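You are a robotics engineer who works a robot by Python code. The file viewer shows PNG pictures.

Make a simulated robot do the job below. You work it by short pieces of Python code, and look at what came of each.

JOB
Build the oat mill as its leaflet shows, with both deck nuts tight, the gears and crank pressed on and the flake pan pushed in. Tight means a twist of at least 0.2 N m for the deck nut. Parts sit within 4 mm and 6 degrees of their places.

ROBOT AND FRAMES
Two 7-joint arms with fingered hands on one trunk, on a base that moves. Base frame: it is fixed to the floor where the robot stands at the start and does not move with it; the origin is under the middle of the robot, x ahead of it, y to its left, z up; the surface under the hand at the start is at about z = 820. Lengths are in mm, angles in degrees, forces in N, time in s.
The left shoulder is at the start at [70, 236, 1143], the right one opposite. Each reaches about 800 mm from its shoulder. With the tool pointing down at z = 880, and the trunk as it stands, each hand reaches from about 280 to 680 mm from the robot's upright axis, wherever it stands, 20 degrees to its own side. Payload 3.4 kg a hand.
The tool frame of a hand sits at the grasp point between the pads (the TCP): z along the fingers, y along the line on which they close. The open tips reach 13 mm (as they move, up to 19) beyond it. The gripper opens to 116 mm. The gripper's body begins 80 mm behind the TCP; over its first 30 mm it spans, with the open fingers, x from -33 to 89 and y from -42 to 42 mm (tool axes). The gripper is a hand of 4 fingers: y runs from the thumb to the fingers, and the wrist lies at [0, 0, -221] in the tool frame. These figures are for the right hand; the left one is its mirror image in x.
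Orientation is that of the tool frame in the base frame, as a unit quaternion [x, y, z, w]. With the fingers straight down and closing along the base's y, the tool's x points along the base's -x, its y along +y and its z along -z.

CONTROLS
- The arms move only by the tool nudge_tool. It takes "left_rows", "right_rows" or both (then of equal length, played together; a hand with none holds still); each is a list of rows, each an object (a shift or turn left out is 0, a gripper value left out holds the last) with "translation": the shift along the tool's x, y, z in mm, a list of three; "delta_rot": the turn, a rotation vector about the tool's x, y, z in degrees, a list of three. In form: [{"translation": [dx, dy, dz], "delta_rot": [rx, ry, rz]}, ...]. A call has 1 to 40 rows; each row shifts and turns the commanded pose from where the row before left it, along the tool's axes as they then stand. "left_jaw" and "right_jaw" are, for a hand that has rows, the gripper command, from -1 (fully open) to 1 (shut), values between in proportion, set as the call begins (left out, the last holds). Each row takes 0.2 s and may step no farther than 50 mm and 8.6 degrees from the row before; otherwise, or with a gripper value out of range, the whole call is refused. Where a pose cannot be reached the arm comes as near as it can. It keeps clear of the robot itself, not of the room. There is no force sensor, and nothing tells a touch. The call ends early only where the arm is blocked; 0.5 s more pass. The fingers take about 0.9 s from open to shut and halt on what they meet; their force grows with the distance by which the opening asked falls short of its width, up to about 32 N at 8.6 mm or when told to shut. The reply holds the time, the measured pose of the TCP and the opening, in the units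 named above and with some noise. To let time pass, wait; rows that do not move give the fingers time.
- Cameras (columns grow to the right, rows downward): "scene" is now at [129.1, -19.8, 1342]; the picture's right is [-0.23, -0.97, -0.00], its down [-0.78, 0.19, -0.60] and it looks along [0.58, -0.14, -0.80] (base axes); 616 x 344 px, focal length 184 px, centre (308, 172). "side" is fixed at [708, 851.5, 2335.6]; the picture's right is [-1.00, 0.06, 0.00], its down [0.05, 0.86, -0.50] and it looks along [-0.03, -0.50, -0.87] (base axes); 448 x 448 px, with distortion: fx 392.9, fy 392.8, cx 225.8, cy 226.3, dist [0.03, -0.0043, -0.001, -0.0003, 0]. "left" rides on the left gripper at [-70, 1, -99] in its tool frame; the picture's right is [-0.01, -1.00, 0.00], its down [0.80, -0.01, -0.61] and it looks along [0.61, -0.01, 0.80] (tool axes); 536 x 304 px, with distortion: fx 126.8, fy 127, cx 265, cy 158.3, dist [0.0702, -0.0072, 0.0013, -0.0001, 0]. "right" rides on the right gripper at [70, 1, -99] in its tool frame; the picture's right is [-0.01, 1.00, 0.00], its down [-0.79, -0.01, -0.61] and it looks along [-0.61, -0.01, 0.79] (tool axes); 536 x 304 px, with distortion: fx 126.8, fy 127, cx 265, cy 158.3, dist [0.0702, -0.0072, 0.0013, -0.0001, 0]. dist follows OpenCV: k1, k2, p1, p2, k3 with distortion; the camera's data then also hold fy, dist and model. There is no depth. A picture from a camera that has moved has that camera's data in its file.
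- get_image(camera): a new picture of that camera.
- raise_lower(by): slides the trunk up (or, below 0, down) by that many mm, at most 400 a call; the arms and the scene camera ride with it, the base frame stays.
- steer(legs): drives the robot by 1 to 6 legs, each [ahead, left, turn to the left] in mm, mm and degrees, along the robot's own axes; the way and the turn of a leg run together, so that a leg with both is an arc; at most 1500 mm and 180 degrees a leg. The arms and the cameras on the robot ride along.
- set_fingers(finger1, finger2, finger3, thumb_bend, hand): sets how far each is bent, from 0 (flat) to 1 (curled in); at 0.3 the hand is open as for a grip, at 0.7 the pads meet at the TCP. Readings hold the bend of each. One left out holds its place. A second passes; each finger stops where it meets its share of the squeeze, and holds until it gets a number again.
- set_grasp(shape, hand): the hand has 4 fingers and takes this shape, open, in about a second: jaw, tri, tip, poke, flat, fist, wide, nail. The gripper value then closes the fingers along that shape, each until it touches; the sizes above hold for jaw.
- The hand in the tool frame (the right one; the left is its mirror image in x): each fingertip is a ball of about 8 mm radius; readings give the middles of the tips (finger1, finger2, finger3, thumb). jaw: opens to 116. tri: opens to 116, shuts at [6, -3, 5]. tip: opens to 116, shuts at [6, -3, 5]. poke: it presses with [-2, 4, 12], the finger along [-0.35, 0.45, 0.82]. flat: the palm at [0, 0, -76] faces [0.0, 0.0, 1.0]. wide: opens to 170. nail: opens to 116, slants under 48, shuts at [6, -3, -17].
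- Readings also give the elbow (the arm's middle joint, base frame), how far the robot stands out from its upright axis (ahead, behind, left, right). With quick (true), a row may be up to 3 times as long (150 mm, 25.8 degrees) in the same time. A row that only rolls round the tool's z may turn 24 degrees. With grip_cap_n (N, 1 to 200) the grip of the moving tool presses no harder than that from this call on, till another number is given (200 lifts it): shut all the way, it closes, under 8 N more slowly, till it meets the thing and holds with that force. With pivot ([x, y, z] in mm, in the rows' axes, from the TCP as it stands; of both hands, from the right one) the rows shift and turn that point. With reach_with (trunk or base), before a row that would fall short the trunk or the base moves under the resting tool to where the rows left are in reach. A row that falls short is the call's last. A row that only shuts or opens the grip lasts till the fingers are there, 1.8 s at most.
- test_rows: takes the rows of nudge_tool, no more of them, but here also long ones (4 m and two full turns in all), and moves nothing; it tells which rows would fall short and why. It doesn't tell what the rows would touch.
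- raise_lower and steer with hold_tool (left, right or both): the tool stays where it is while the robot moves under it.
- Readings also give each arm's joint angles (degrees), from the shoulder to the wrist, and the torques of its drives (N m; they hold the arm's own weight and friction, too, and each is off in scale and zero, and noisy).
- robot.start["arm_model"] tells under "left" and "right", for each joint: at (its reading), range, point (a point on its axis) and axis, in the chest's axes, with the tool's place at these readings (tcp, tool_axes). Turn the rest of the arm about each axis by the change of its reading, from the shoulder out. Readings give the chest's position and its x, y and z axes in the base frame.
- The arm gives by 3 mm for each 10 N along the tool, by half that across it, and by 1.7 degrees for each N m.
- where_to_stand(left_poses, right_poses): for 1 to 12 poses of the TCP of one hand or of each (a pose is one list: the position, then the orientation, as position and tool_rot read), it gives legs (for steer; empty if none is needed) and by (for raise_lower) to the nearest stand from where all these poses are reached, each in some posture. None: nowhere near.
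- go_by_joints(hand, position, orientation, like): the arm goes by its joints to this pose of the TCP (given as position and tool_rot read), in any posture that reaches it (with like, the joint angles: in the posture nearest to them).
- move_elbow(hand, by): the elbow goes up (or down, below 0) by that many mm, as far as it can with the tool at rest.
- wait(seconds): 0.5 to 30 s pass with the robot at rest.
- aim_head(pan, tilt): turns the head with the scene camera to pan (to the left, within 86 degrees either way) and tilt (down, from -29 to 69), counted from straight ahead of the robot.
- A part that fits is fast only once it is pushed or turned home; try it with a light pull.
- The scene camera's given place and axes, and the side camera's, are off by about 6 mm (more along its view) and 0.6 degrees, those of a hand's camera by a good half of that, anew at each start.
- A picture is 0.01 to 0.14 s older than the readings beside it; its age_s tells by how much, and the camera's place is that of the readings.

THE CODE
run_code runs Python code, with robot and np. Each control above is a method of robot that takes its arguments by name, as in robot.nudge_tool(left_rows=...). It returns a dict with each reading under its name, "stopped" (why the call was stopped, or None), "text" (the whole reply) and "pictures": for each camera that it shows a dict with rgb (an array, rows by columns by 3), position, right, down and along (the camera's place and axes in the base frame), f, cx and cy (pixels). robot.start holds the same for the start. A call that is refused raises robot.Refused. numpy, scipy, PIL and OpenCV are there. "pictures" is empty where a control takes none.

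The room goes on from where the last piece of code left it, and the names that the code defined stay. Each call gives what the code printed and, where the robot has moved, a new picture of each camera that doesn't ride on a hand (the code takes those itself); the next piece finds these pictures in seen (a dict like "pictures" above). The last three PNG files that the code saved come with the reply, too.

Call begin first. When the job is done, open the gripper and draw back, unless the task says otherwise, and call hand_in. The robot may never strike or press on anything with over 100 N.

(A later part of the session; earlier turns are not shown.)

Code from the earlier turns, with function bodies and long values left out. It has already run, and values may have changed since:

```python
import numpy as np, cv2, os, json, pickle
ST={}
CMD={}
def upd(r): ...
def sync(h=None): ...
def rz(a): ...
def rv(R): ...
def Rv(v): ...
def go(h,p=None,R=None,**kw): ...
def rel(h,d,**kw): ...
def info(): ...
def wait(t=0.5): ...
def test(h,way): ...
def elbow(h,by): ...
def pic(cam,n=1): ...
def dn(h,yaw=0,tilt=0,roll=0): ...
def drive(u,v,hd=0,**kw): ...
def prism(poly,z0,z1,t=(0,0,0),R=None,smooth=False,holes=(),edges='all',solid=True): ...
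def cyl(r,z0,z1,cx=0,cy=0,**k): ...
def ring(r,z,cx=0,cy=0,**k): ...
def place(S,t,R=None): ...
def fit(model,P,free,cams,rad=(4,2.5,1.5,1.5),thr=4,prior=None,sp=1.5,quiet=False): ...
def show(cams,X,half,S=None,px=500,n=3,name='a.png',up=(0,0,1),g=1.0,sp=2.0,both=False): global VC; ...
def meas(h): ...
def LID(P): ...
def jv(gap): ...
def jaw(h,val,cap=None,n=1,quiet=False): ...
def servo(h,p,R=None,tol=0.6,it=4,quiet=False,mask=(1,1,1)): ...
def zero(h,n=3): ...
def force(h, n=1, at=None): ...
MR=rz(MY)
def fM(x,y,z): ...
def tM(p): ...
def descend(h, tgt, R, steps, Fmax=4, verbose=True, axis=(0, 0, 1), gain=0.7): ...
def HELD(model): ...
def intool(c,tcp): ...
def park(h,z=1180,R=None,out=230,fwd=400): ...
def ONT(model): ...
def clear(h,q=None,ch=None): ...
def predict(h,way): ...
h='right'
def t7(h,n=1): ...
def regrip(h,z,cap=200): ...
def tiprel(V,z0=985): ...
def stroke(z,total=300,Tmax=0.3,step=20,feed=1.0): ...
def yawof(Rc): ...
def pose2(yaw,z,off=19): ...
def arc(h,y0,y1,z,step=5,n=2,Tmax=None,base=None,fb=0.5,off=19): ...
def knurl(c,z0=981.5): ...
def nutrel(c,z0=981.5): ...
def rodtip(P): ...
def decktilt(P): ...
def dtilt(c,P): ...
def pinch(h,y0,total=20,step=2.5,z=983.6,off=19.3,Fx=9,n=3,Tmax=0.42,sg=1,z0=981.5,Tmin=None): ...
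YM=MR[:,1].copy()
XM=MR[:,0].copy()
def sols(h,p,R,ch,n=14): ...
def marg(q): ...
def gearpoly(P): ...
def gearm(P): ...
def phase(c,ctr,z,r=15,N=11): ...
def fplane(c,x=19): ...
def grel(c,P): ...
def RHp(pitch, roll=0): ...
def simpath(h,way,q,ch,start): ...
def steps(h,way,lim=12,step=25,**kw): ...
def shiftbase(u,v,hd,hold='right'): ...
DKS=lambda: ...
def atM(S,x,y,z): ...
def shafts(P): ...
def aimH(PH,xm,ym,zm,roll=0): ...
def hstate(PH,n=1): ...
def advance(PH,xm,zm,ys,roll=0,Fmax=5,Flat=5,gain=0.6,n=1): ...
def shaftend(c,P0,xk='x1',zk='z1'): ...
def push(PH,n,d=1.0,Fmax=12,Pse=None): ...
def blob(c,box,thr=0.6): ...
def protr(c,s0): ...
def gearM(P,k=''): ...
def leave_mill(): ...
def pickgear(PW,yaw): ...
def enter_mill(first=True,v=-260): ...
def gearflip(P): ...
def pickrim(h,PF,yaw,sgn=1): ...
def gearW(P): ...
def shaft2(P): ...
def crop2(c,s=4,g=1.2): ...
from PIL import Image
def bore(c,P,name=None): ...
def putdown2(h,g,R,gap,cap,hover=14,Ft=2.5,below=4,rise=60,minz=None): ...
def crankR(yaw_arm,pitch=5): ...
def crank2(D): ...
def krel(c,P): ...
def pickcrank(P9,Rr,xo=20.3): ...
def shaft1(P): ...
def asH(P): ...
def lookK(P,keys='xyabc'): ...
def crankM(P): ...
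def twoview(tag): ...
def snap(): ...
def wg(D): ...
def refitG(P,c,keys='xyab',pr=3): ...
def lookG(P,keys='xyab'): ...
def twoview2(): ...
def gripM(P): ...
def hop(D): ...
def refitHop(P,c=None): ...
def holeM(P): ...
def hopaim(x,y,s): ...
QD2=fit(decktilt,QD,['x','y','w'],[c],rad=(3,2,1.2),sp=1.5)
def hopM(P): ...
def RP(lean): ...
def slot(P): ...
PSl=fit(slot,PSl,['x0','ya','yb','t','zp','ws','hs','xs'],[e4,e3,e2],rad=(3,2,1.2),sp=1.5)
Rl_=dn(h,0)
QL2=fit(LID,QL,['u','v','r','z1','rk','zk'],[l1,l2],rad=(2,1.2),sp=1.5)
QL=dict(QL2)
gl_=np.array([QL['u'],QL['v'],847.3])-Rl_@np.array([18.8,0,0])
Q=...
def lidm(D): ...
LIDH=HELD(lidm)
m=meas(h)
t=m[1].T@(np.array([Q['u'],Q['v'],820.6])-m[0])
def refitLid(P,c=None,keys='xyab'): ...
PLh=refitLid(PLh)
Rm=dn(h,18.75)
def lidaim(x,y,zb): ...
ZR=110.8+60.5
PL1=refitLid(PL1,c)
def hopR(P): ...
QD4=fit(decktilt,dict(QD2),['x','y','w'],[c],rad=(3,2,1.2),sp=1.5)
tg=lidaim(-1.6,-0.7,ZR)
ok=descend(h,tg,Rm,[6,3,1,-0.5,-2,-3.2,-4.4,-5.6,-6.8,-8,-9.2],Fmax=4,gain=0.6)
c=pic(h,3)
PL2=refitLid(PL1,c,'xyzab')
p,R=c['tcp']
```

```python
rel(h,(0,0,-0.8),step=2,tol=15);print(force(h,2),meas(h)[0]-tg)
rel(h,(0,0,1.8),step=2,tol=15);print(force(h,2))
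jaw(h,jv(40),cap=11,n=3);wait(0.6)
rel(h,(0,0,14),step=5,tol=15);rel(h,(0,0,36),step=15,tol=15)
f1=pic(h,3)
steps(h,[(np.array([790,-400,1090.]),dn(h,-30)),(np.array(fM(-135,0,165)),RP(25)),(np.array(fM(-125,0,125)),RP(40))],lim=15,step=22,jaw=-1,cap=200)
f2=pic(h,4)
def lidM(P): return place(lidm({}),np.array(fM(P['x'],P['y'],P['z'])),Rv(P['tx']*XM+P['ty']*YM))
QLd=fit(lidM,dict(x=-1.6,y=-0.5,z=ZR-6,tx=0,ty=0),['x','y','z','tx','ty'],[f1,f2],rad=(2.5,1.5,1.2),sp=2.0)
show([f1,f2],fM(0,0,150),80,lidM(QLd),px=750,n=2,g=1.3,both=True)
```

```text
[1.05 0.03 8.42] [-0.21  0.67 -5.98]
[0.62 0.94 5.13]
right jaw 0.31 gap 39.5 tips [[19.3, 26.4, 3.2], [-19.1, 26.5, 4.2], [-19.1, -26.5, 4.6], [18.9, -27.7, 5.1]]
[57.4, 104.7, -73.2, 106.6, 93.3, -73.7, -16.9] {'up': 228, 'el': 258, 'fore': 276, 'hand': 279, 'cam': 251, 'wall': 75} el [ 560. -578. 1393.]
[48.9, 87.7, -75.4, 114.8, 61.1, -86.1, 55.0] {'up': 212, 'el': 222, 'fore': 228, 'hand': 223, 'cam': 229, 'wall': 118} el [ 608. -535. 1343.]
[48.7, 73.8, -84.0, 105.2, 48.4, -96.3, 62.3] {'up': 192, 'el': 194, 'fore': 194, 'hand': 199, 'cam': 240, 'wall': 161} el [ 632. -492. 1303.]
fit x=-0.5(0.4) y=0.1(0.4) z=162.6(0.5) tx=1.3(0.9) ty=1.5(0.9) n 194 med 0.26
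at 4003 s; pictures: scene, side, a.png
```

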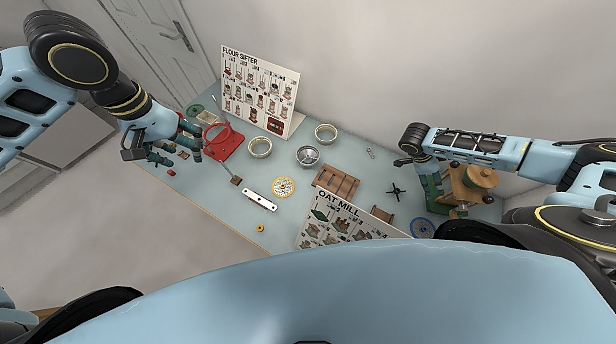

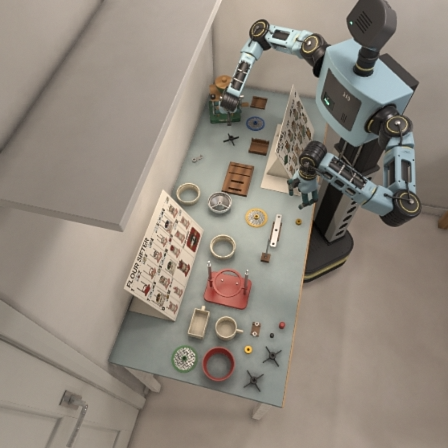

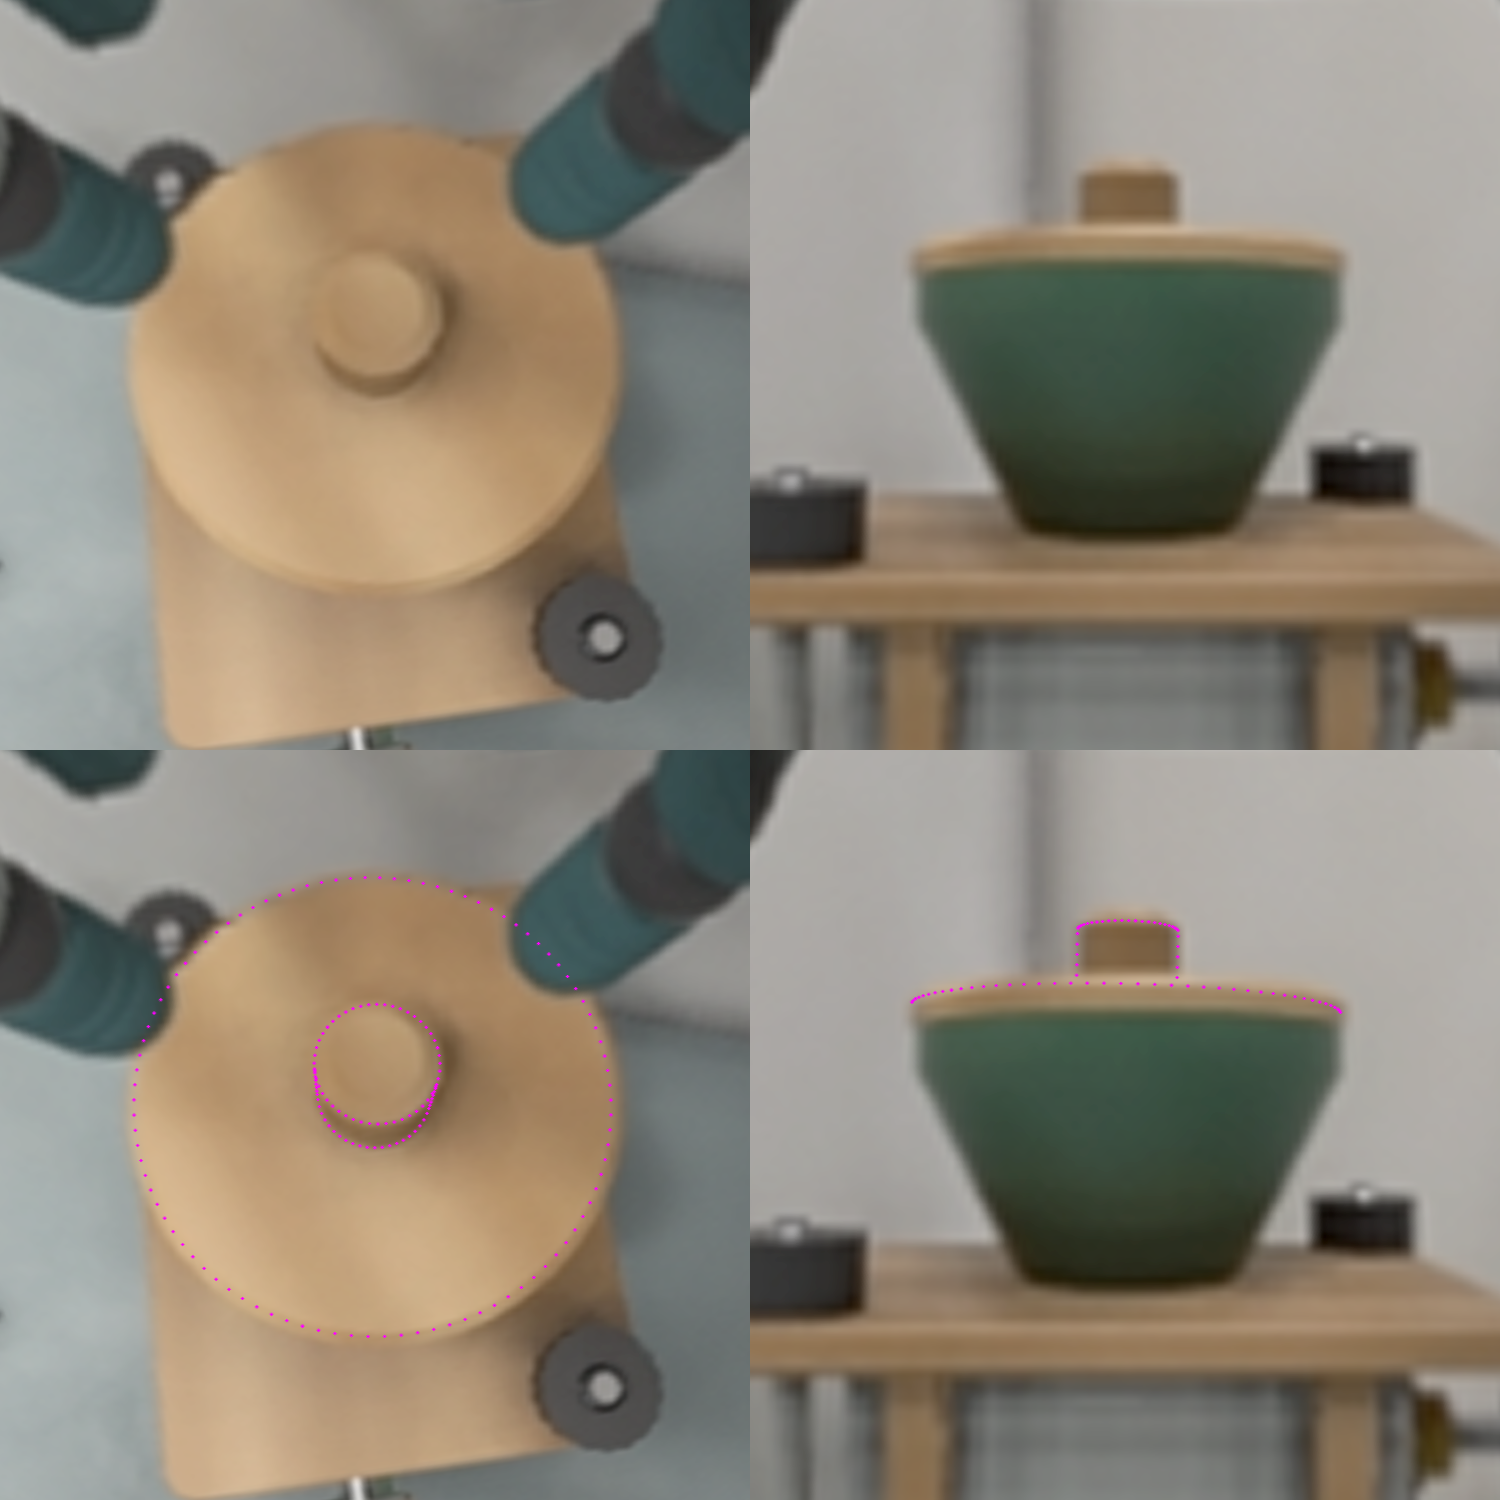

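```python
steps(h,[(np.array(fM(-145,0,175)),RP(20)),(np.array([730,-330,1130.]),dn(h,0))],lim=15,step=25,jaw=jv(60))
park('right',1200)
drive(60,-150,40);drive(20,400,20);drive(60,520,45);info()
r=upd(robot.aim_head(pan=-30,tilt=55))
for yw in (90,-90):
    way=[(np.array([600,640,1170.]),dn(h,(yw+45)/2)),(np.array([633,640,1100.]),dn(h,yw)),(np.array([633,625,950.]),dn(h,yw)),(np.array([633,620,855.]),dn(h,yw))];test(h,way);predict(h,way)
```

```text
[51.9, 88.9, -76.8, 115.4, 65.1, -83.7, 53.2] {'up': 216, 'el': 228, 'fore': 236, 'hand': 224, 'cam': 227, 'wall': 115} el [ 602. -535. 1351.]
[60.8, 105.2, -67.3, 124.3, 92.8, -81.1, -29.2] {'up': 228, 'el': 259, 'fore': 276, 'hand': 233, 'cam': 207, 'wall': 73} el [ 557. -579. 1396.]
base [  64.6  -151.89   40.5 ]
base [ 10.08 395.57  19.4 ]
base [ 63.74 522.52  44.4 ]
base [ 63.74 522.52  44.4 ] chest z 1364.6 travel [-871.0, 69.0] t 4019.8
left [ 189.74  961.72 1201.  ] z [0.0, 0.0, -1.0] x [0.716, 0.698, 0.0] elbow [-103.15 1007.87 1334.7 ] q [74.5, 61.2, -61.7, 122.3, 91.4, -106.2, -30.8] gap 45.7 jaw
right [ 512.78  639.17 1207.31] z [-0.006, -0.001, -1.0] x [-0.716, -0.698, 0.005] elbow [ 548.34  346.23 1339.4 ] q [75.0, 61.1, -61.2, 120.8, 91.8, -106.9, -31.6] gap 59.0 jaw
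every row is in reach
predict True [  47.   47.  -78.   70.   69.  -62. -110.] {'up': 137, 'el': 122, 'fore': 61, 'hand': 88, 'cam': 58, 'wall': 305}
every row is in reach
predict True [ 45.  47. -75.  70.  67. -63.  69.] {'up': 133, 'el': 118, 'fore': 60, 'hand': 88, 'cam': 133, 'wall': 305}
at 4021 s; pictures: scene, side
```

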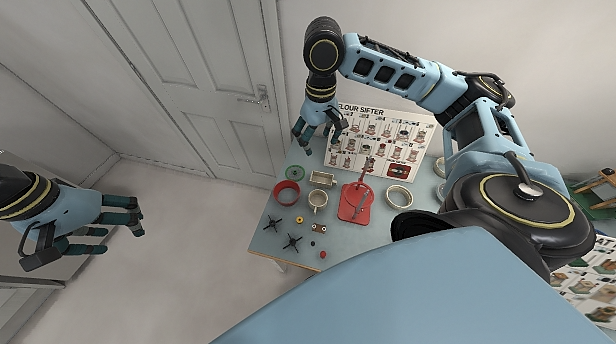

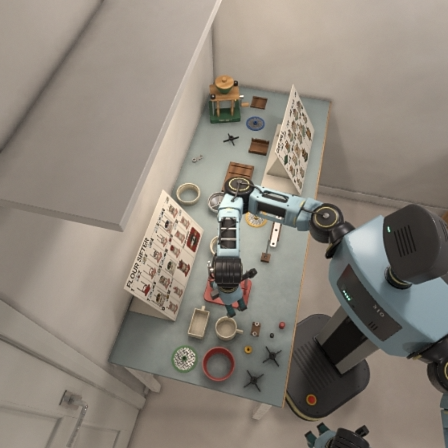

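```python
steps(h,[(np.array([600,660,1150.]),dn(h,45)),(np.array([625,660,1020.]),dn(h,20)),(np.array([625,640,950.]),dn(h,0))],lim=15,step=25,jaw=-1)
n1=pic(h,3)
steps(h,[(np.array([633,655,960.]),dn(h,45)),(np.array([633,630,945.]),dn(h,90))],lim=15,step=25)
n2=pic(h,3)
steps(h,[(np.array([633,660,960.]),dn(h,0)),(np.array([633,670,945.]),dn(h,-90))],lim=15,step=25)
n3=pic(h,3)
show([n1,n2,n3],(615,620,845),110,None,px=640,n=3,g=1.1)
```

```text
[70.6, 58.2, -64.9, 102.3, 81.9, -100.3, -49.3] {'up': 233, 'el': 220, 'fore': 240, 'hand': 214, 'cam': 230, 'wall': 304} el [ 547.  359. 1321.]
[60.2, 54.0, -71.4, 90.6, 72.5, -84.0, -31.3] {'up': 192, 'el': 177, 'fore': 167, 'hand': 154, 'cam': 176, 'wall': 311} el [ 543.  369. 1279.]
[51.7, 53.9, -71.9, 86.9, 68.8, -75.6, -13.3] {'up': 173, 'el': 158, 'fore': 118, 'hand': 124, 'cam': 167, 'wall': 321} el [ 529.  361. 1257.]
[56.4, 51.3, -75.3, 83.1, 70.6, -75.4, -59.3] {'up': 173, 'el': 158, 'fore': 131, 'hand': 137, 'cam': 125, 'wall': 316} el [ 535.  378. 1264.]
[55.2, 55.5, -77.4, 85.9, 71.6, -72.2, -104.0] {'up': 185, 'el': 170, 'fore': 117, 'hand': 117, 'cam': 67, 'wall': 317} el [ 535.  358. 1268.]
[53.2, 50.1, -69.9, 83.0, 68.3, -78.3, -14.4] {'up': 164, 'el': 149, 'fore': 130, 'hand': 140, 'cam': 187, 'wall': 320} el [ 530.  378. 1258.]
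[48.7, 44.9, -64.2, 77.7, 63.6, -79.2, 73.2] {'up': 138, 'el': 123, 'fore': 118, 'hand': 134, 'cam': 194, 'wall': 330} el [ 520.  393. 1233.]
at 4036 s; pictures: scene, side, a.png
```

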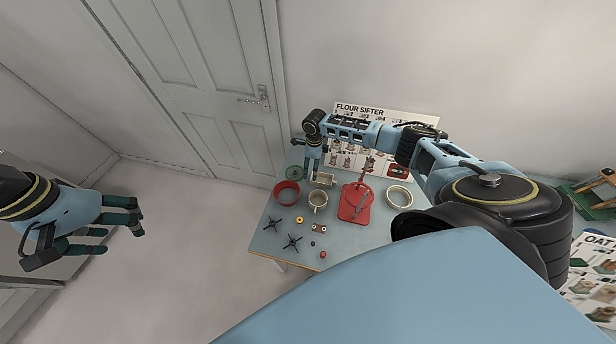

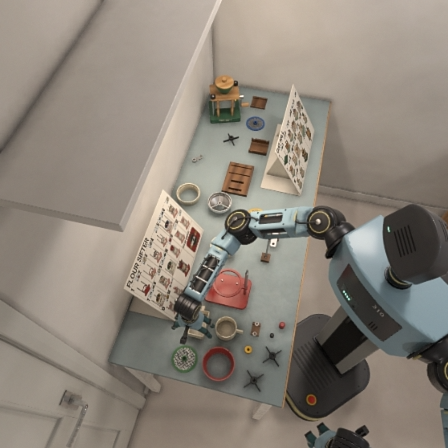

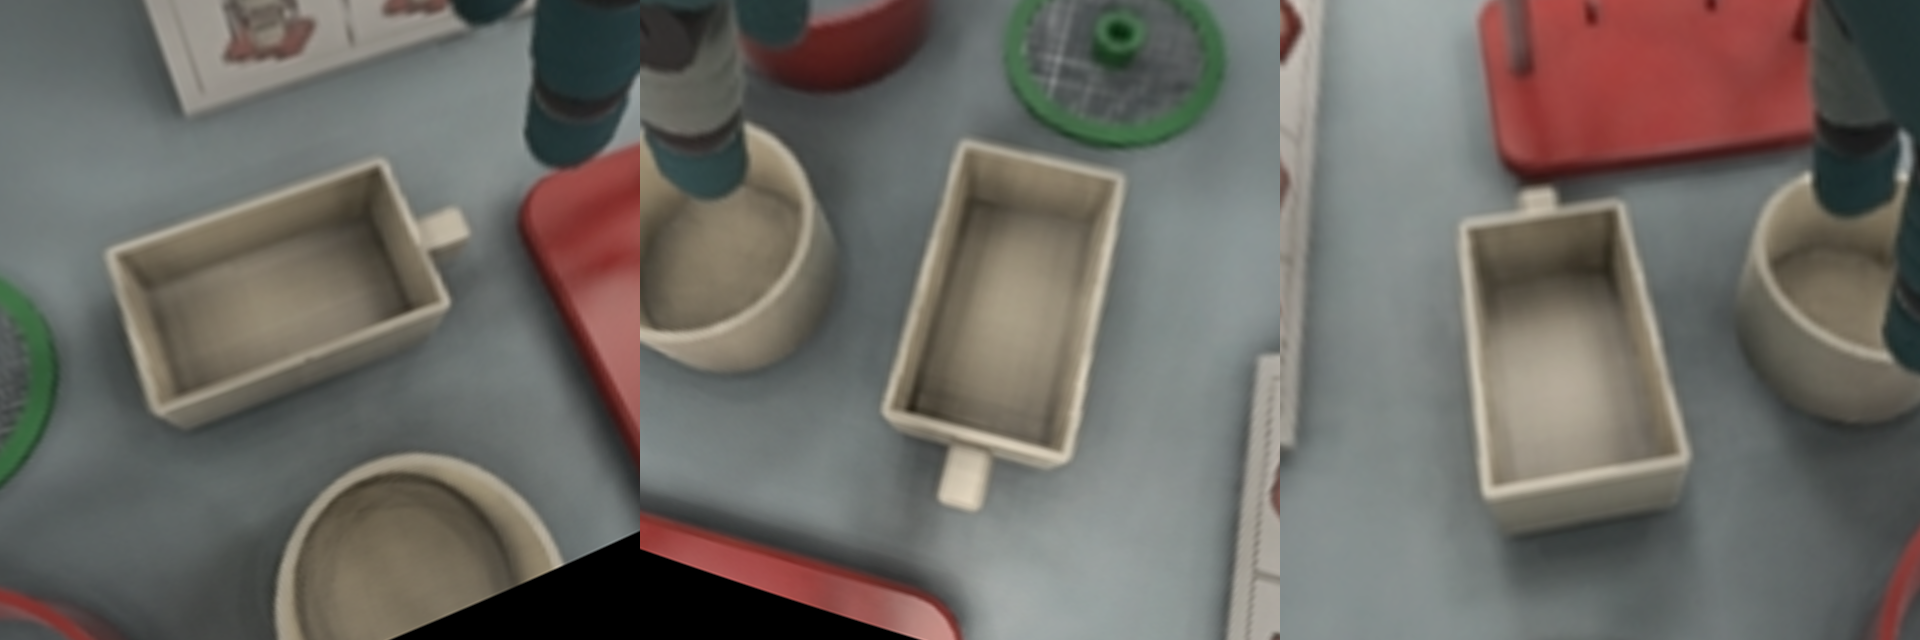

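```python
def rectp(x0,x1,w): return np.array([[x0,-w],[x1,-w],[x1,w],[x0,w]],float)
def panm(D):
    a,b,t=D['a'] if 'ha' not in D else D['ha'],D['hb'],D['t']
    return [prism(rectp(-a,a,b),0,D['H']),prism(rectp(-a+t,a-t,b-t),D['H'],D['H'],edges='top',solid=False),prism(rectp(-a-D['kl'],-a,D['kw']),D['k0'],D['k1'])]
PAN=ONT(panm);PANH=HELD(panm)
PP=dict(u=633,v=622,z=820.6,yaw=90,ha=48,hb=28,t=2.5,H=36,kl=16,kw=6,k0=10,k1=30)
PP=fit(PAN,PP,['u','v','yaw','ha','hb','H'],[n1,n2,n3],rad=(8,5,3,2),sp=2.0)
PP=fit(PAN,PP,['u','v','yaw','ha','hb','H','t','kl','kw','k1'],[n1,n2,n3],rad=(2.5,1.5,1.2),sp=1.5)
def cupm(D): return [cyl(D['R'],0,D['H'])]
CU=fit(ONT(cupm),dict(u=535,v=622,z=820.6,yaw=0,R=38,H=45),['u','v','R','H'],[n1,n2,n3],rad=(8,5,3,2,1.5),sp=2.0)
show([n1,n2,n3],(615,620,845),100,PAN(PP)+ONT(cupm)(CU),px=640,n=3,g=1.1)
```

```text
fit u=629.2(0.1) v=630.1(0.1) yaw=89.9(0.1) ha=49.6(0.1) hb=29.1(0.1) H=39.8(0.3) n 1178 med 0.3
fit u=629.2(0.1) v=630.0(0.1) yaw=89.9(0.1) ha=49.9(0.1) hb=29.4(0.1) H=39.8(0.2) t=3.1(0.1) kl=18.7(1.0) kw=6.2(0.3) k1=32.0(1.4) n 1483 med 0.15
fit u=523.8(0.2) v=624.7(0.1) R=40.1(0.1) H=46.0(0.4) n 289 med 0.17
at 4036 s; pictures: a.png
```

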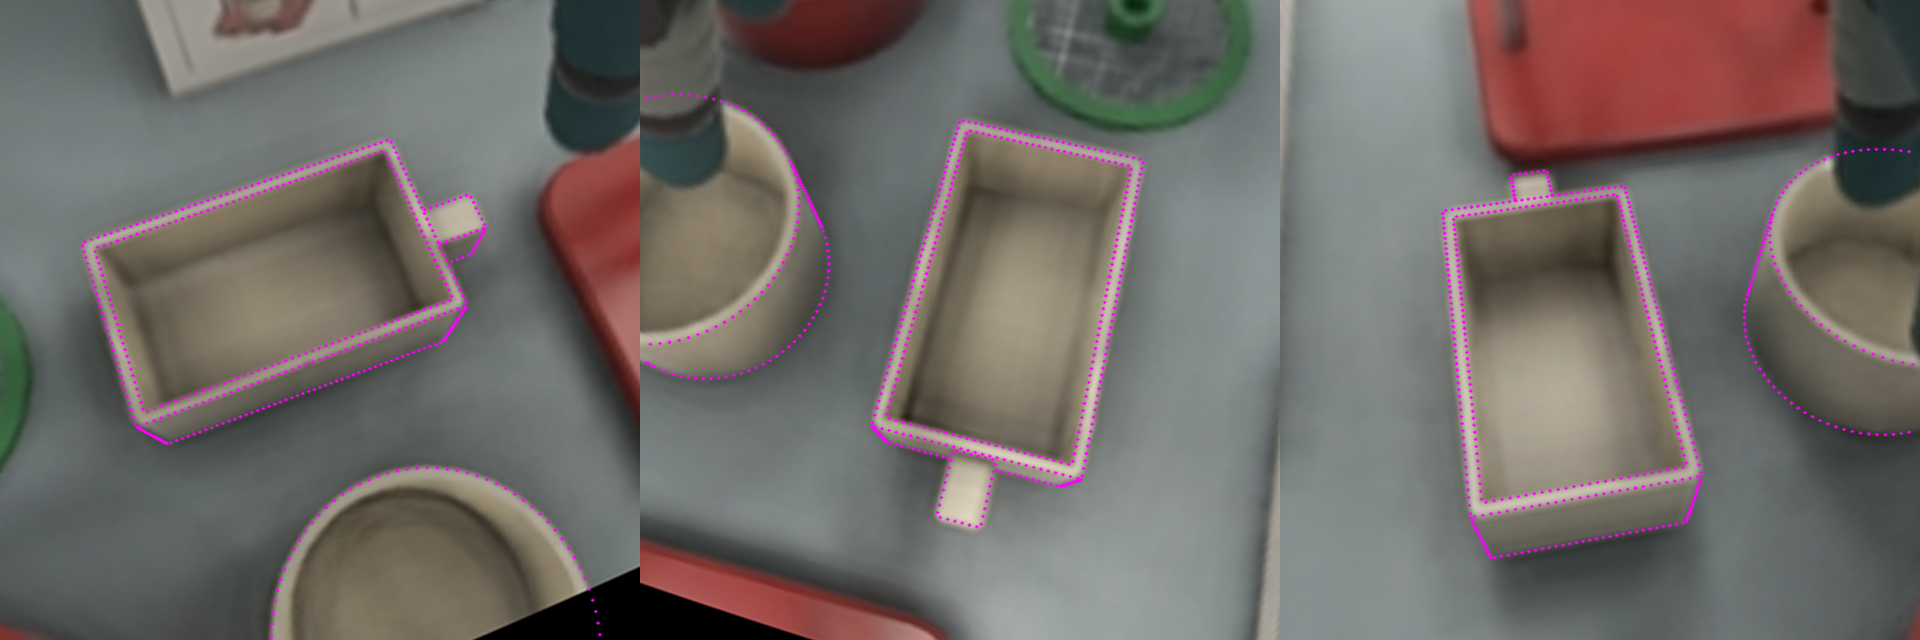

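```python
Rp=dn(h,PP['yaw'])@Rv([0,-12,0])
def pang(P): return np.array([P['u'],P['v'],820.6+29.0])+rz(P['yaw'])@np.array([-22.5,0,0])-Rp@np.array([0,0,4.4])
gp=pang(PP);print(gp,Rp[:,2])
way=[(np.array([633,660,965.]),dn(h,0)),(np.array([631,640,950.]),dn(h,80)),(gp+[0,5,65],Rp),(gp+[0,0,35],Rp)]
test(h,way+[(gp,Rp)]);predict(h,way+[(gp,Rp)])
steps(h,way,lim=12,step=20,jaw=jv(66),cap=200)
servo(h,gp+[0,0,35],Rp,tol=0.7);zero(h)
c=pic(h,3);PP1=fit(PAN,PP,['u','v','yaw'],[c],rad=(2,1.2,1.0),sp=1.5);print(ST['right_fingertips'])
show([c],(615,615,860),95,PAN(PP1),px=800,n=1,g=1.1)
Image.fromarray(c['rgb'].astype(np.uint8)).resize((1608,912),Image.BICUBIC).save('b.png')
```

```text
[629.15 606.58 853.9 ] [ 0.    0.21 -0.98]
every row is in reach
predict True [  43.   57.  -79.   79.   75.  -46. -114.] {'up': 143, 'el': 128, 'fore': 26, 'hand': 48, 'cam': 24, 'wall': 317}
[54.2, 50.2, -70.8, 82.8, 69.0, -78.2, -14.6] {'up': 167, 'el': 152, 'fore': 133, 'hand': 142, 'cam': 186, 'wall': 320} el [ 534.  379. 1258.]
[55.9, 54.4, -77.5, 86.1, 70.9, -73.0, -93.3] {'up': 183, 'el': 168, 'fore': 123, 'hand': 125, 'cam': 78, 'wall': 318} el [ 532.  363. 1269.]
[47.3, 64.5, -76.4, 91.2, 74.6, -53.9, -108.4] {'up': 210, 'el': 196, 'fore': 73, 'hand': 65, 'cam': 27, 'wall': 330} el [ 523.  311. 1270.]
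[44.8, 60.8, -77.1, 85.3, 74.5, -50.6, -111.3] {'up': 191, 'el': 176, 'fore': 49, 'hand': 58, 'cam': 26, 'wall': 332} el [ 515.  323. 1258.]
servo right [628.94 605.45 889.81] e [ 0.21  1.13 -0.91] [-0.28 -0.09  0.18] n 4
fit u=628.7(0.1) v=630.1(0.1) yaw=89.7(0.2) n 490 med 0.15
[[19.9, 41.4, 5.0], [-19.5, 39.5, 4.6], [-19.2, -41.0, 4.9], [19.0, -40.5, 4.6]]
at 4048 s; pictures: scene, side, a.png, b.png
```

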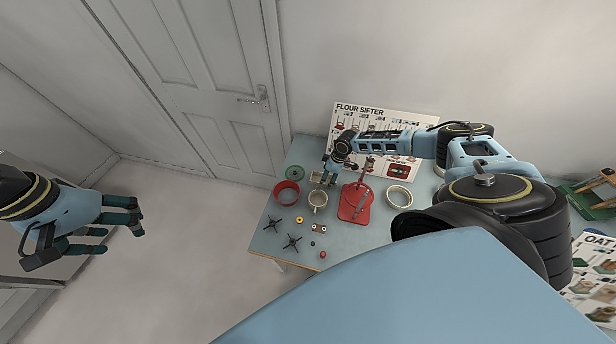

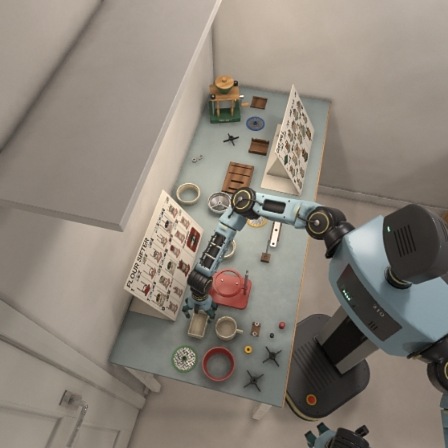

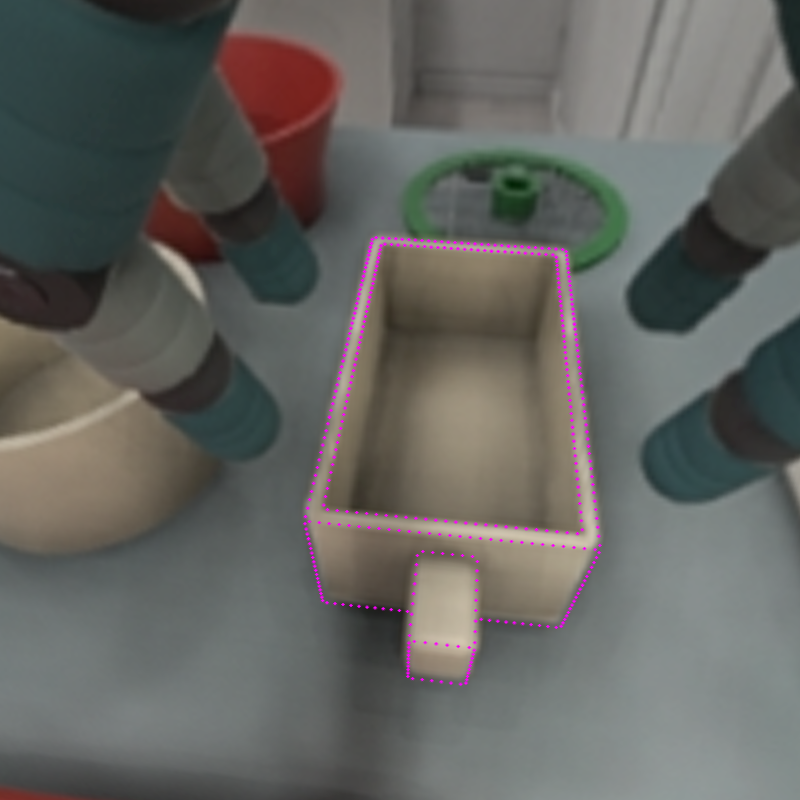

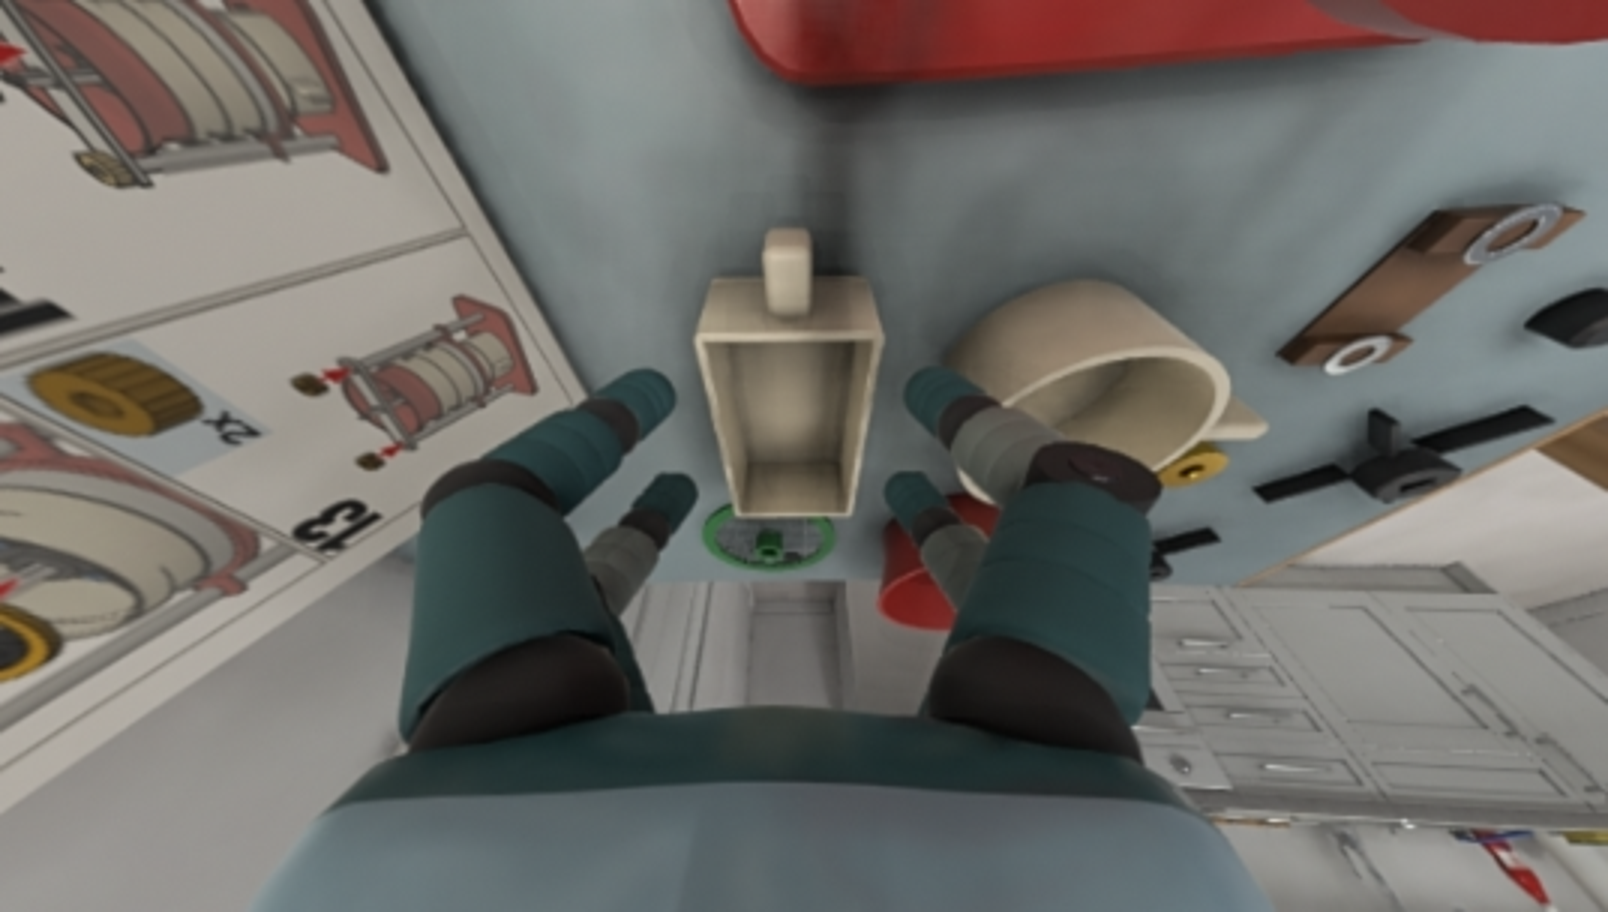

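```python
elbow(h,25);sync(h);gp=pang(PP1);servo(h,gp+[0,0,28],Rp,tol=0.8);zero(h)
ok=descend(h,gp,Rp,[20,13,7,3,0],Fmax=4.5,gain=0.6,verbose=False);print(ok,meas(h)[0]-gp,clear(h))
c=pic(h,3);Q=fit(PAN,PP1,['u','v','yaw'],[c],rad=(2,1.2,1.0),sp=1.5);CU1=fit(ONT(cupm),CU,['u','v'],[c],rad=(3,2,1.5),sp=2.0)
if ok:
    jaw(h,1,cap=7);jaw(h,1,cap=16)
    m=meas(h);t=m[1].T@(np.array([Q['u'],Q['v'],820.6])-m[0]);PPh={k:PP[k] for k in ['ha','hb','H','t','kl','kw','k0','k1']};PPh.update(x=t[0],y=t[1],z=t[2],a=0,b=0,c=0,R0=m[1].T@rz(Q['yaw']));print(t)
    def refitPan(P,c=None,keys='xyzabc'):
        c=c or pic(h,2)
        return fit(PANH,P,list(keys),[intool(c,c['tcp'])],rad=(2.5,1.5,1.2),prior={k:3 for k in keys},sp=1.5)
    PPh=refitPan(PPh)
    rel(h,(0,0,14),step=4);wait(2)
    c=pic(h,3);PPh1=refitPan(PPh,c);print(ST['right_fingertips'],force(h))
    show([intool(c,c['tcp'])],(-10,0,12),75,PANH(PPh1),px=700,n=1,both=True,g=1.1,up=(1,0,0))
```

```text
elbow [ 531.11  330.54 1281.8 ] q [58.4, 62.1, -96.0, 86.2, 80.2, -43.8, -109.0] pos [628.02 605.75 888.81]
servo right [628.43 606.62 881.8 ] e [0.2  0.11 0.1 ] [-0.26 -0.12  0.09] n 1
True [ 0.42 -0.17 -0.63] {'up': 187, 'el': 172, 'fore': 32, 'hand': 49, 'cam': 24, 'wall': 322}
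fit u=629.0(0.1) v=630.0(0.1) yaw=89.7(0.2) n 417 med 0.21
fit u=523.6(0.2) v=625.3(0.2) n 119 med 0.17
right jaw 1 gap 54.2 tips [[19.2, 35.8, 3.6], [-18.9, 36.3, 4.8], [-19.1, -35.5, 4.5], [18.8, -34.7, 3.8]]
right jaw 1 gap 52.9 tips [[19.4, 35.2, 5.0], [-18.8, 34.6, 5.0], [-19.0, -34.4, 5.1], [18.5, -33.6, 4.0]]
[-16.48  -0.02  36.78]
fit x=-17.4(0.4) y=1.1(0.3) z=36.9(0.3) a=-0.0(0.5) b=-0.3(0.2) c=0.6(0.2) n 445 med 0.17
fit x=-17.8(0.3) y=0.9(0.3) z=37.2(0.3) a=0.4(0.5) b=-0.5(0.2) c=0.7(0.2) n 462 med 0.16
[[19.4, 35.2, 5.0], [-18.8, 34.6, 5.0], [-19.0, -34.5, 3.9], [18.5, -33.6, 4.0]] [ 0.09  0.29 -1.25]
at 4060 s; pictures: scene, side, a.png
```

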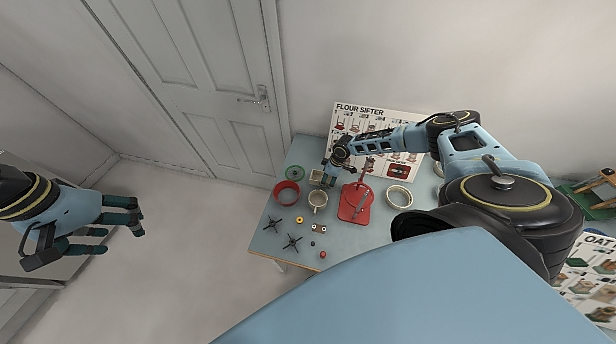

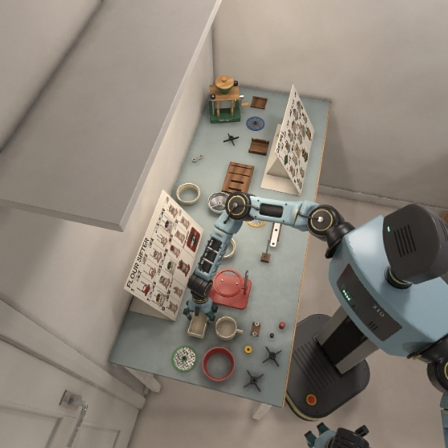

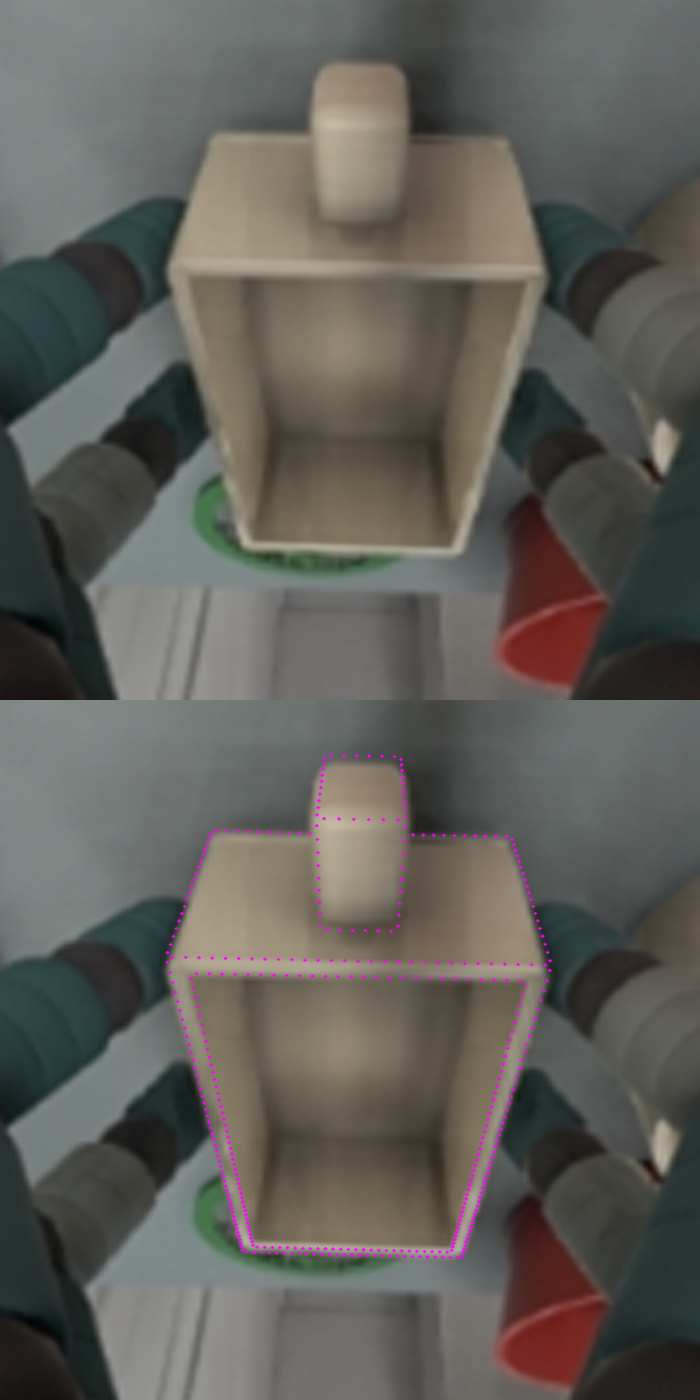

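```python
def RL(yaw,lean=12): return dn(h,yaw)@Rv([0,-lean,0])
steps(h,[(gp+[0,6,70],Rp),(np.array([625,655,1020.]),Rp),(np.array([590,665,1150.]),RL(70)),(np.array([535,660,1205.]),RL(45))],lim=12,step=20)
PPh1=refitPan(PPh1)
drive(20,420,25);drive(45,-100,25);drive(60,-150,40);drive(197,-216,40);info()
PPh1=refitPan(PPh1)
r=upd(robot.aim_head(pan=-55,tilt=50))
def panaim(P,x,y,z,yawoff=0):
    Rk=Rv([P['a'],P['b'],P['c']])@P['R0'];R=MR@rz(yawoff)@Rk.T
    return np.array(fM(x,y,z))-R@np.array([P['x'],P['y'],P['z']]),R
way=[(np.array([720,-280,1150.]),RL(-10)),panaim(PPh1,-150,0,150),panaim(PPh1,-140,0,40),panaim(PPh1,-130,0,4)]
test(h,way+[panaim(PPh1,-60,0,2)]);predict(h,way+[panaim(PPh1,-60,0,2)])
```

```text
[62.5, 64.9, -95.5, 91.6, 79.7, -48.3, -106.5] {'up': 226, 'el': 212, 'fore': 80, 'hand': 69, 'cam': 30, 'wall': 319} el [ 534.  322. 1298.]
[73.9, 65.2, -92.2, 98.9, 82.7, -62.5, -101.6] {'up': 244, 'el': 234, 'fore': 171, 'hand': 132, 'cam': 87, 'wall': 309} el [ 541.  327. 1324.]
[86.8, 68.3, -86.2, 113.4, 85.0, -79.8, -69.9] {'up': 270, 'el': 268, 'fore': 266, 'hand': 208, 'cam': 200, 'wall': 310} el [ 542.  315. 1356.]
[92.7, 66.0, -81.6, 124.6, 86.9, -92.2, -32.6] {'up': 278, 'el': 279, 'fore': 292, 'hand': 249, 'cam': 249, 'wall': 308} el [ 546.  327. 1374.]
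fit x=-15.5(0.4) y=0.6(0.3) z=36.1(0.4) a=0.4(0.6) b=1.0(0.2) c=0.6(0.2) n 345 med 0.13
base [ 21.09 419.5   25.  ]
base [ 34.01 -99.39  24.4 ]
base [  66.06 -150.5    40.3 ]
base [ 193.98 -217.46   39.7 ]
base [ 193.98 -217.46   39.7 ] chest z 1362.0 travel [-869.0, 71.0] t 4078.8
left [ 351.27  216.35 1201.6 ] z [0.0, 0.0, -1.0] x [0.77, 0.639, 0.0] elbow [  61.51  288.6  1336.1 ] q [74.7, 61.2, -61.6, 122.2, 91.6, -106.4, -30.7] gap 45.7 jaw
right [ 673.19 -114.71 1203.91] z [0.158, 0.129, -0.979] x [-0.741, -0.639, -0.204] elbow [ 653.31 -445.01 1372.7 ] q [92.7, 66.1, -81.6, 124.7, 87.0, -92.2, -32.7] gap 52.9 jaw
fit x=-16.1(0.4) y=0.4(0.3) z=36.6(0.3) a=1.2(0.5) b=0.9(0.3) c=0.4(0.2) n 408 med 0.15
every row is in reach
predict True [  63.   82. -110.   91.   69.  -50.   43.] {'up': 197, 'el': 201, 'fore': 191, 'hand': 210, 'cam': 182, 'wall': 94}
at 4080 s; pictures: scene, side
```

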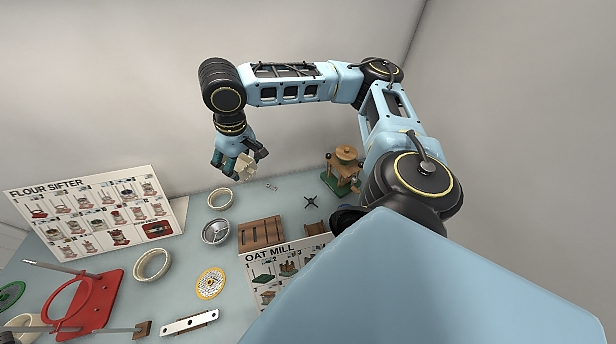

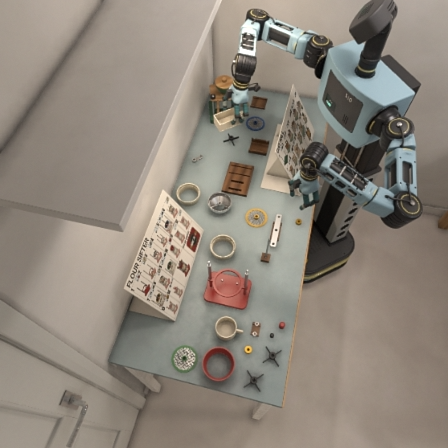

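```python
steps(h,way[:3],lim=12,step=22)
c=pic(h,3);PPh1=refitPan(PPh1,c)
servo(h,*panaim(PPh1,-120,0,12),tol=0.7)
def lookP(P,keys='xyzabc'):
    c=pic(h,3);P=refitPan(P,c,keys)
    def slotm(Q): return place(place(slot(PSl),-np.array(fM(0,0,0)),np.eye(3)),np.array(fM(Q['x'],Q['y'],Q['z'])),rz(Q['w']))
    Q=fit(slotm,dict(x=0,y=0,z=0,w=0),['y'],[c],rad=(2.5,1.5,1.2),sp=1.5)
    p,R=c['tcp'];Rk=MR.T@R@Rv([P['a'],P['b'],P['c']])@P['R0'];X=np.array(tM(p+R@np.array([P['x'],P['y'],P['z']])))
    print('pan',X,'rot',rv(Rk),'front',X+Rk@np.array([50,0,0]),'slot y',Q['y']+0.3)
    return c,P,slotm(Q)+place(PANH(P),p,R)
c,PPh1,S_=lookP(PPh1)
show([c],fM(-85,0,35),95,S_,px=850,n=1,both=True,g=1.3)
```

```text
[84.2, 95.9, -83.8, 132.4, 78.6, -89.1, -3.3] {'up': 220, 'el': 232, 'fore': 256, 'hand': 219, 'cam': 189, 'wall': 95} el [ 575. -559. 1368.]
[70.9, 90.5, -92.3, 116.8, 70.8, -79.6, 50.8] {'up': 215, 'el': 224, 'fore': 236, 'hand': 216, 'cam': 219, 'wall': 111} el [ 594. -543. 1354.]
[65.1, 81.0, -105.0, 104.0, 63.5, -62.2, 55.1] {'up': 203, 'el': 208, 'fore': 196, 'hand': 206, 'cam': 230, 'wall': 139} el [ 612. -515. 1329.]
fit x=-17.1(0.4) y=1.0(0.3) z=37.0(0.3) a=-0.0(0.6) b=0.6(0.2) c=0.7(0.2) n 423 med 0.19
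servo right [ 757.18 -362.46  894.19] e [-1.01 -0.43  0.33] [ 0.23  0.04 -0.06] n 4
fit x=-17.9(0.3) y=0.9(0.3) z=36.8(0.3) a=0.0(0.5) b=-0.3(0.2) c=0.6(0.2) n 427 med 0.18
fit y=-0.1(0.1) n 361 med 0.2
pan [-119.19    1.07   12.18] rot [-0.09 -1.1   0.1 ] front [-69.2    1.16  13.13] slot y 0.17209889781952004
at 4089 s; pictures: scene, side, a.png
```

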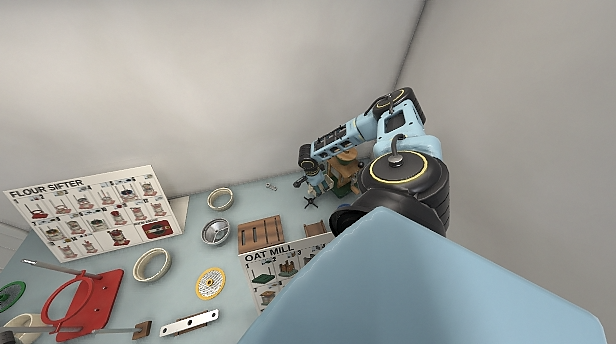

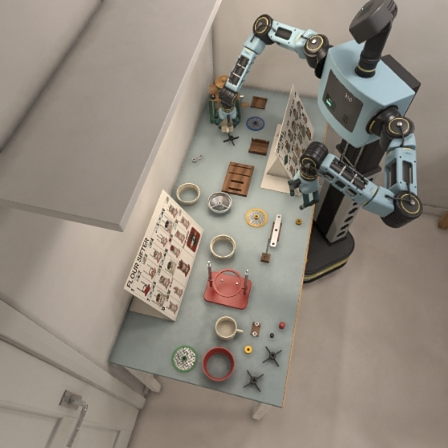

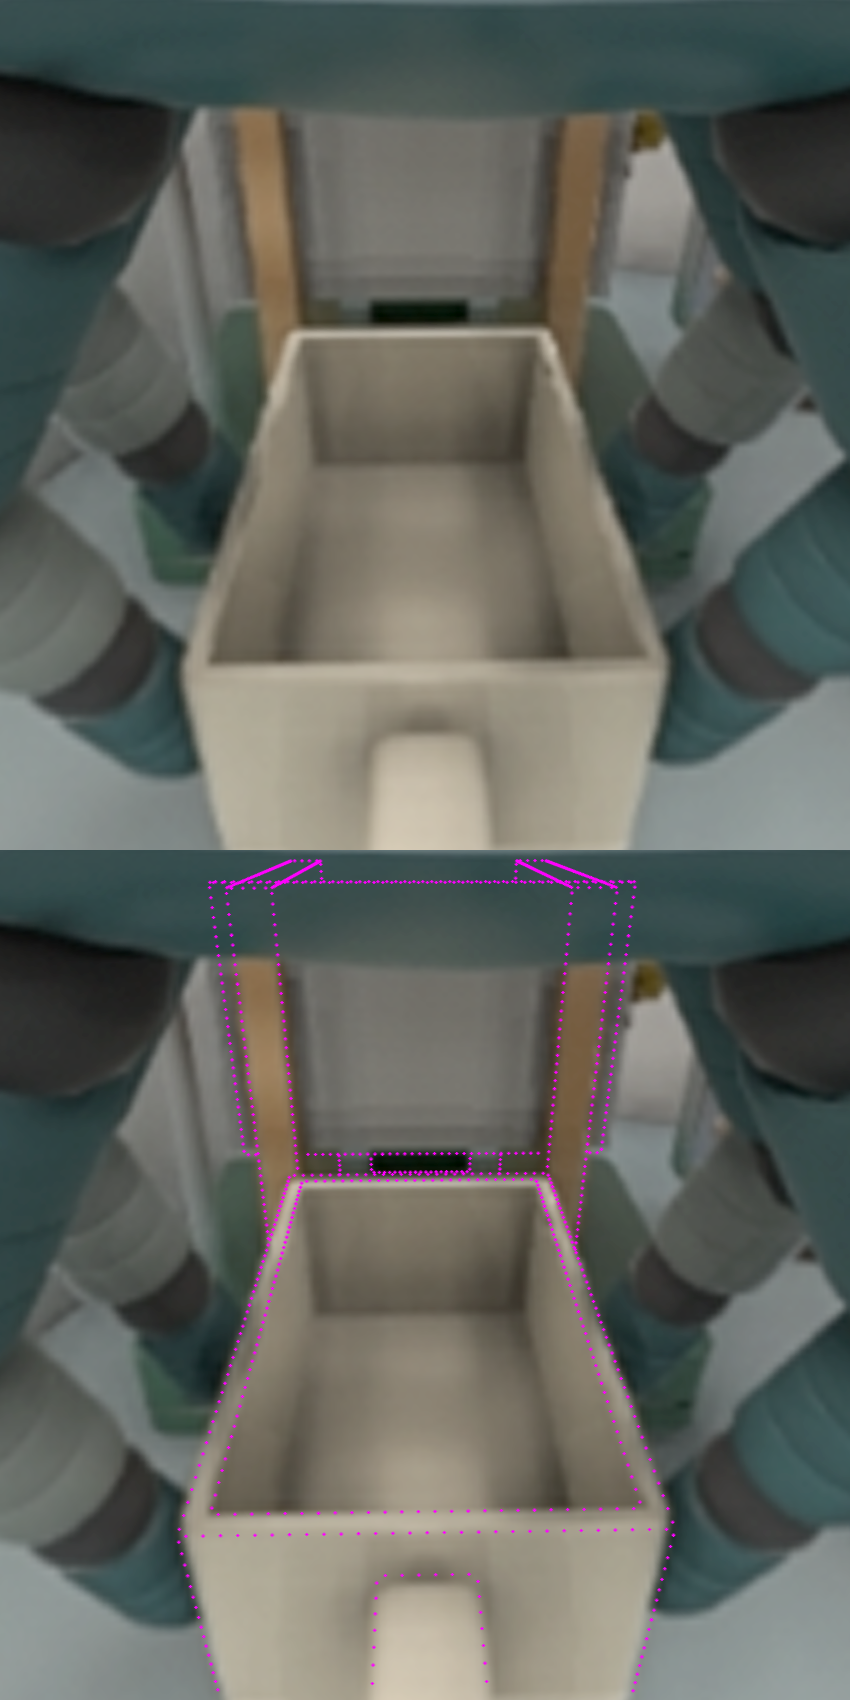

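```python
def pstate(P,n=1):
    m=meas(h);return np.array(tM(m[0]+m[1]@np.array([P['x'],P['y'],P['z']]))),MR.T@force(h,n)
def padv(P,pts,Fmax=4.5,gain=0.6):
    for x,y,z in pts:
        p,R=panaim(P,x,y,z);m=meas(h);e=MR.T@(p-m[0]);er=rv(R@m[1].T)
        d=np.array([e[0],gain*e[1],e[2] if abs(e[2])>3 else gain*e[2]])
        go(h,CMD[h][0]+MR@d,Rv(0.5*er)@CMD[h][1],step=4,tol=15)
        X,F=pstate(P,2);print('pan',X,'F',F)
        if np.abs(F).max()>Fmax: print('stop');return False
    return True
padv(PPh1,[(-113,0.2,5),(-111,0.2,2.3)],Fmax=30);zero(h)
ok=padv(PPh1,[(x,0.2,2.0) for x in (-106,-102,-98,-93,-89,-85,-80)])
c,PPh2,S_=lookP(PPh1)
show([c],fM(-65,0,35),95,S_,px=850,n=1,both=True,g=1.3)
```

```text
pan [-112.46    0.53    5.3 ] F [-1.89  0.82  2.98]
pan [-110.86    1.43    4.27] F [-1.89  0.98  2.71]
pan [-105.89   -1.58    3.47] F [-0.28 -0.13  0.6 ]
pan [-102.76   -0.07    2.71] F [-0.26 -0.05  0.34]
pan [-98.07  -1.14   2.52] F [-0.38 -0.02  0.56]
pan [-93.45  -0.07   1.11] F [-0.67 -0.15  0.82]
pan [-88.82   0.88   1.4 ] F [-0.68 -0.21  0.76]
pan [-84.24  -0.52   0.92] F [-0.69 -0.18  0.99]
pan [-80.13   1.14   3.7 ] F [-0.65 -0.24  0.93]
fit x=-18.1(0.2) y=1.1(0.4) z=36.5(0.3) a=-0.5(0.5) b=-1.1(0.2) c=0.5(0.2) n 398 med 0.17
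fit y=-0.2(0.1) n 284 med 0.19
pan [-80.19   1.48   3.95] rot [ 0.44 -0.91  0.44] front [-30.2    1.86   4.74] slot y 0.14294778100814232
at 4102 s; pictures: scene, side, a.png
```

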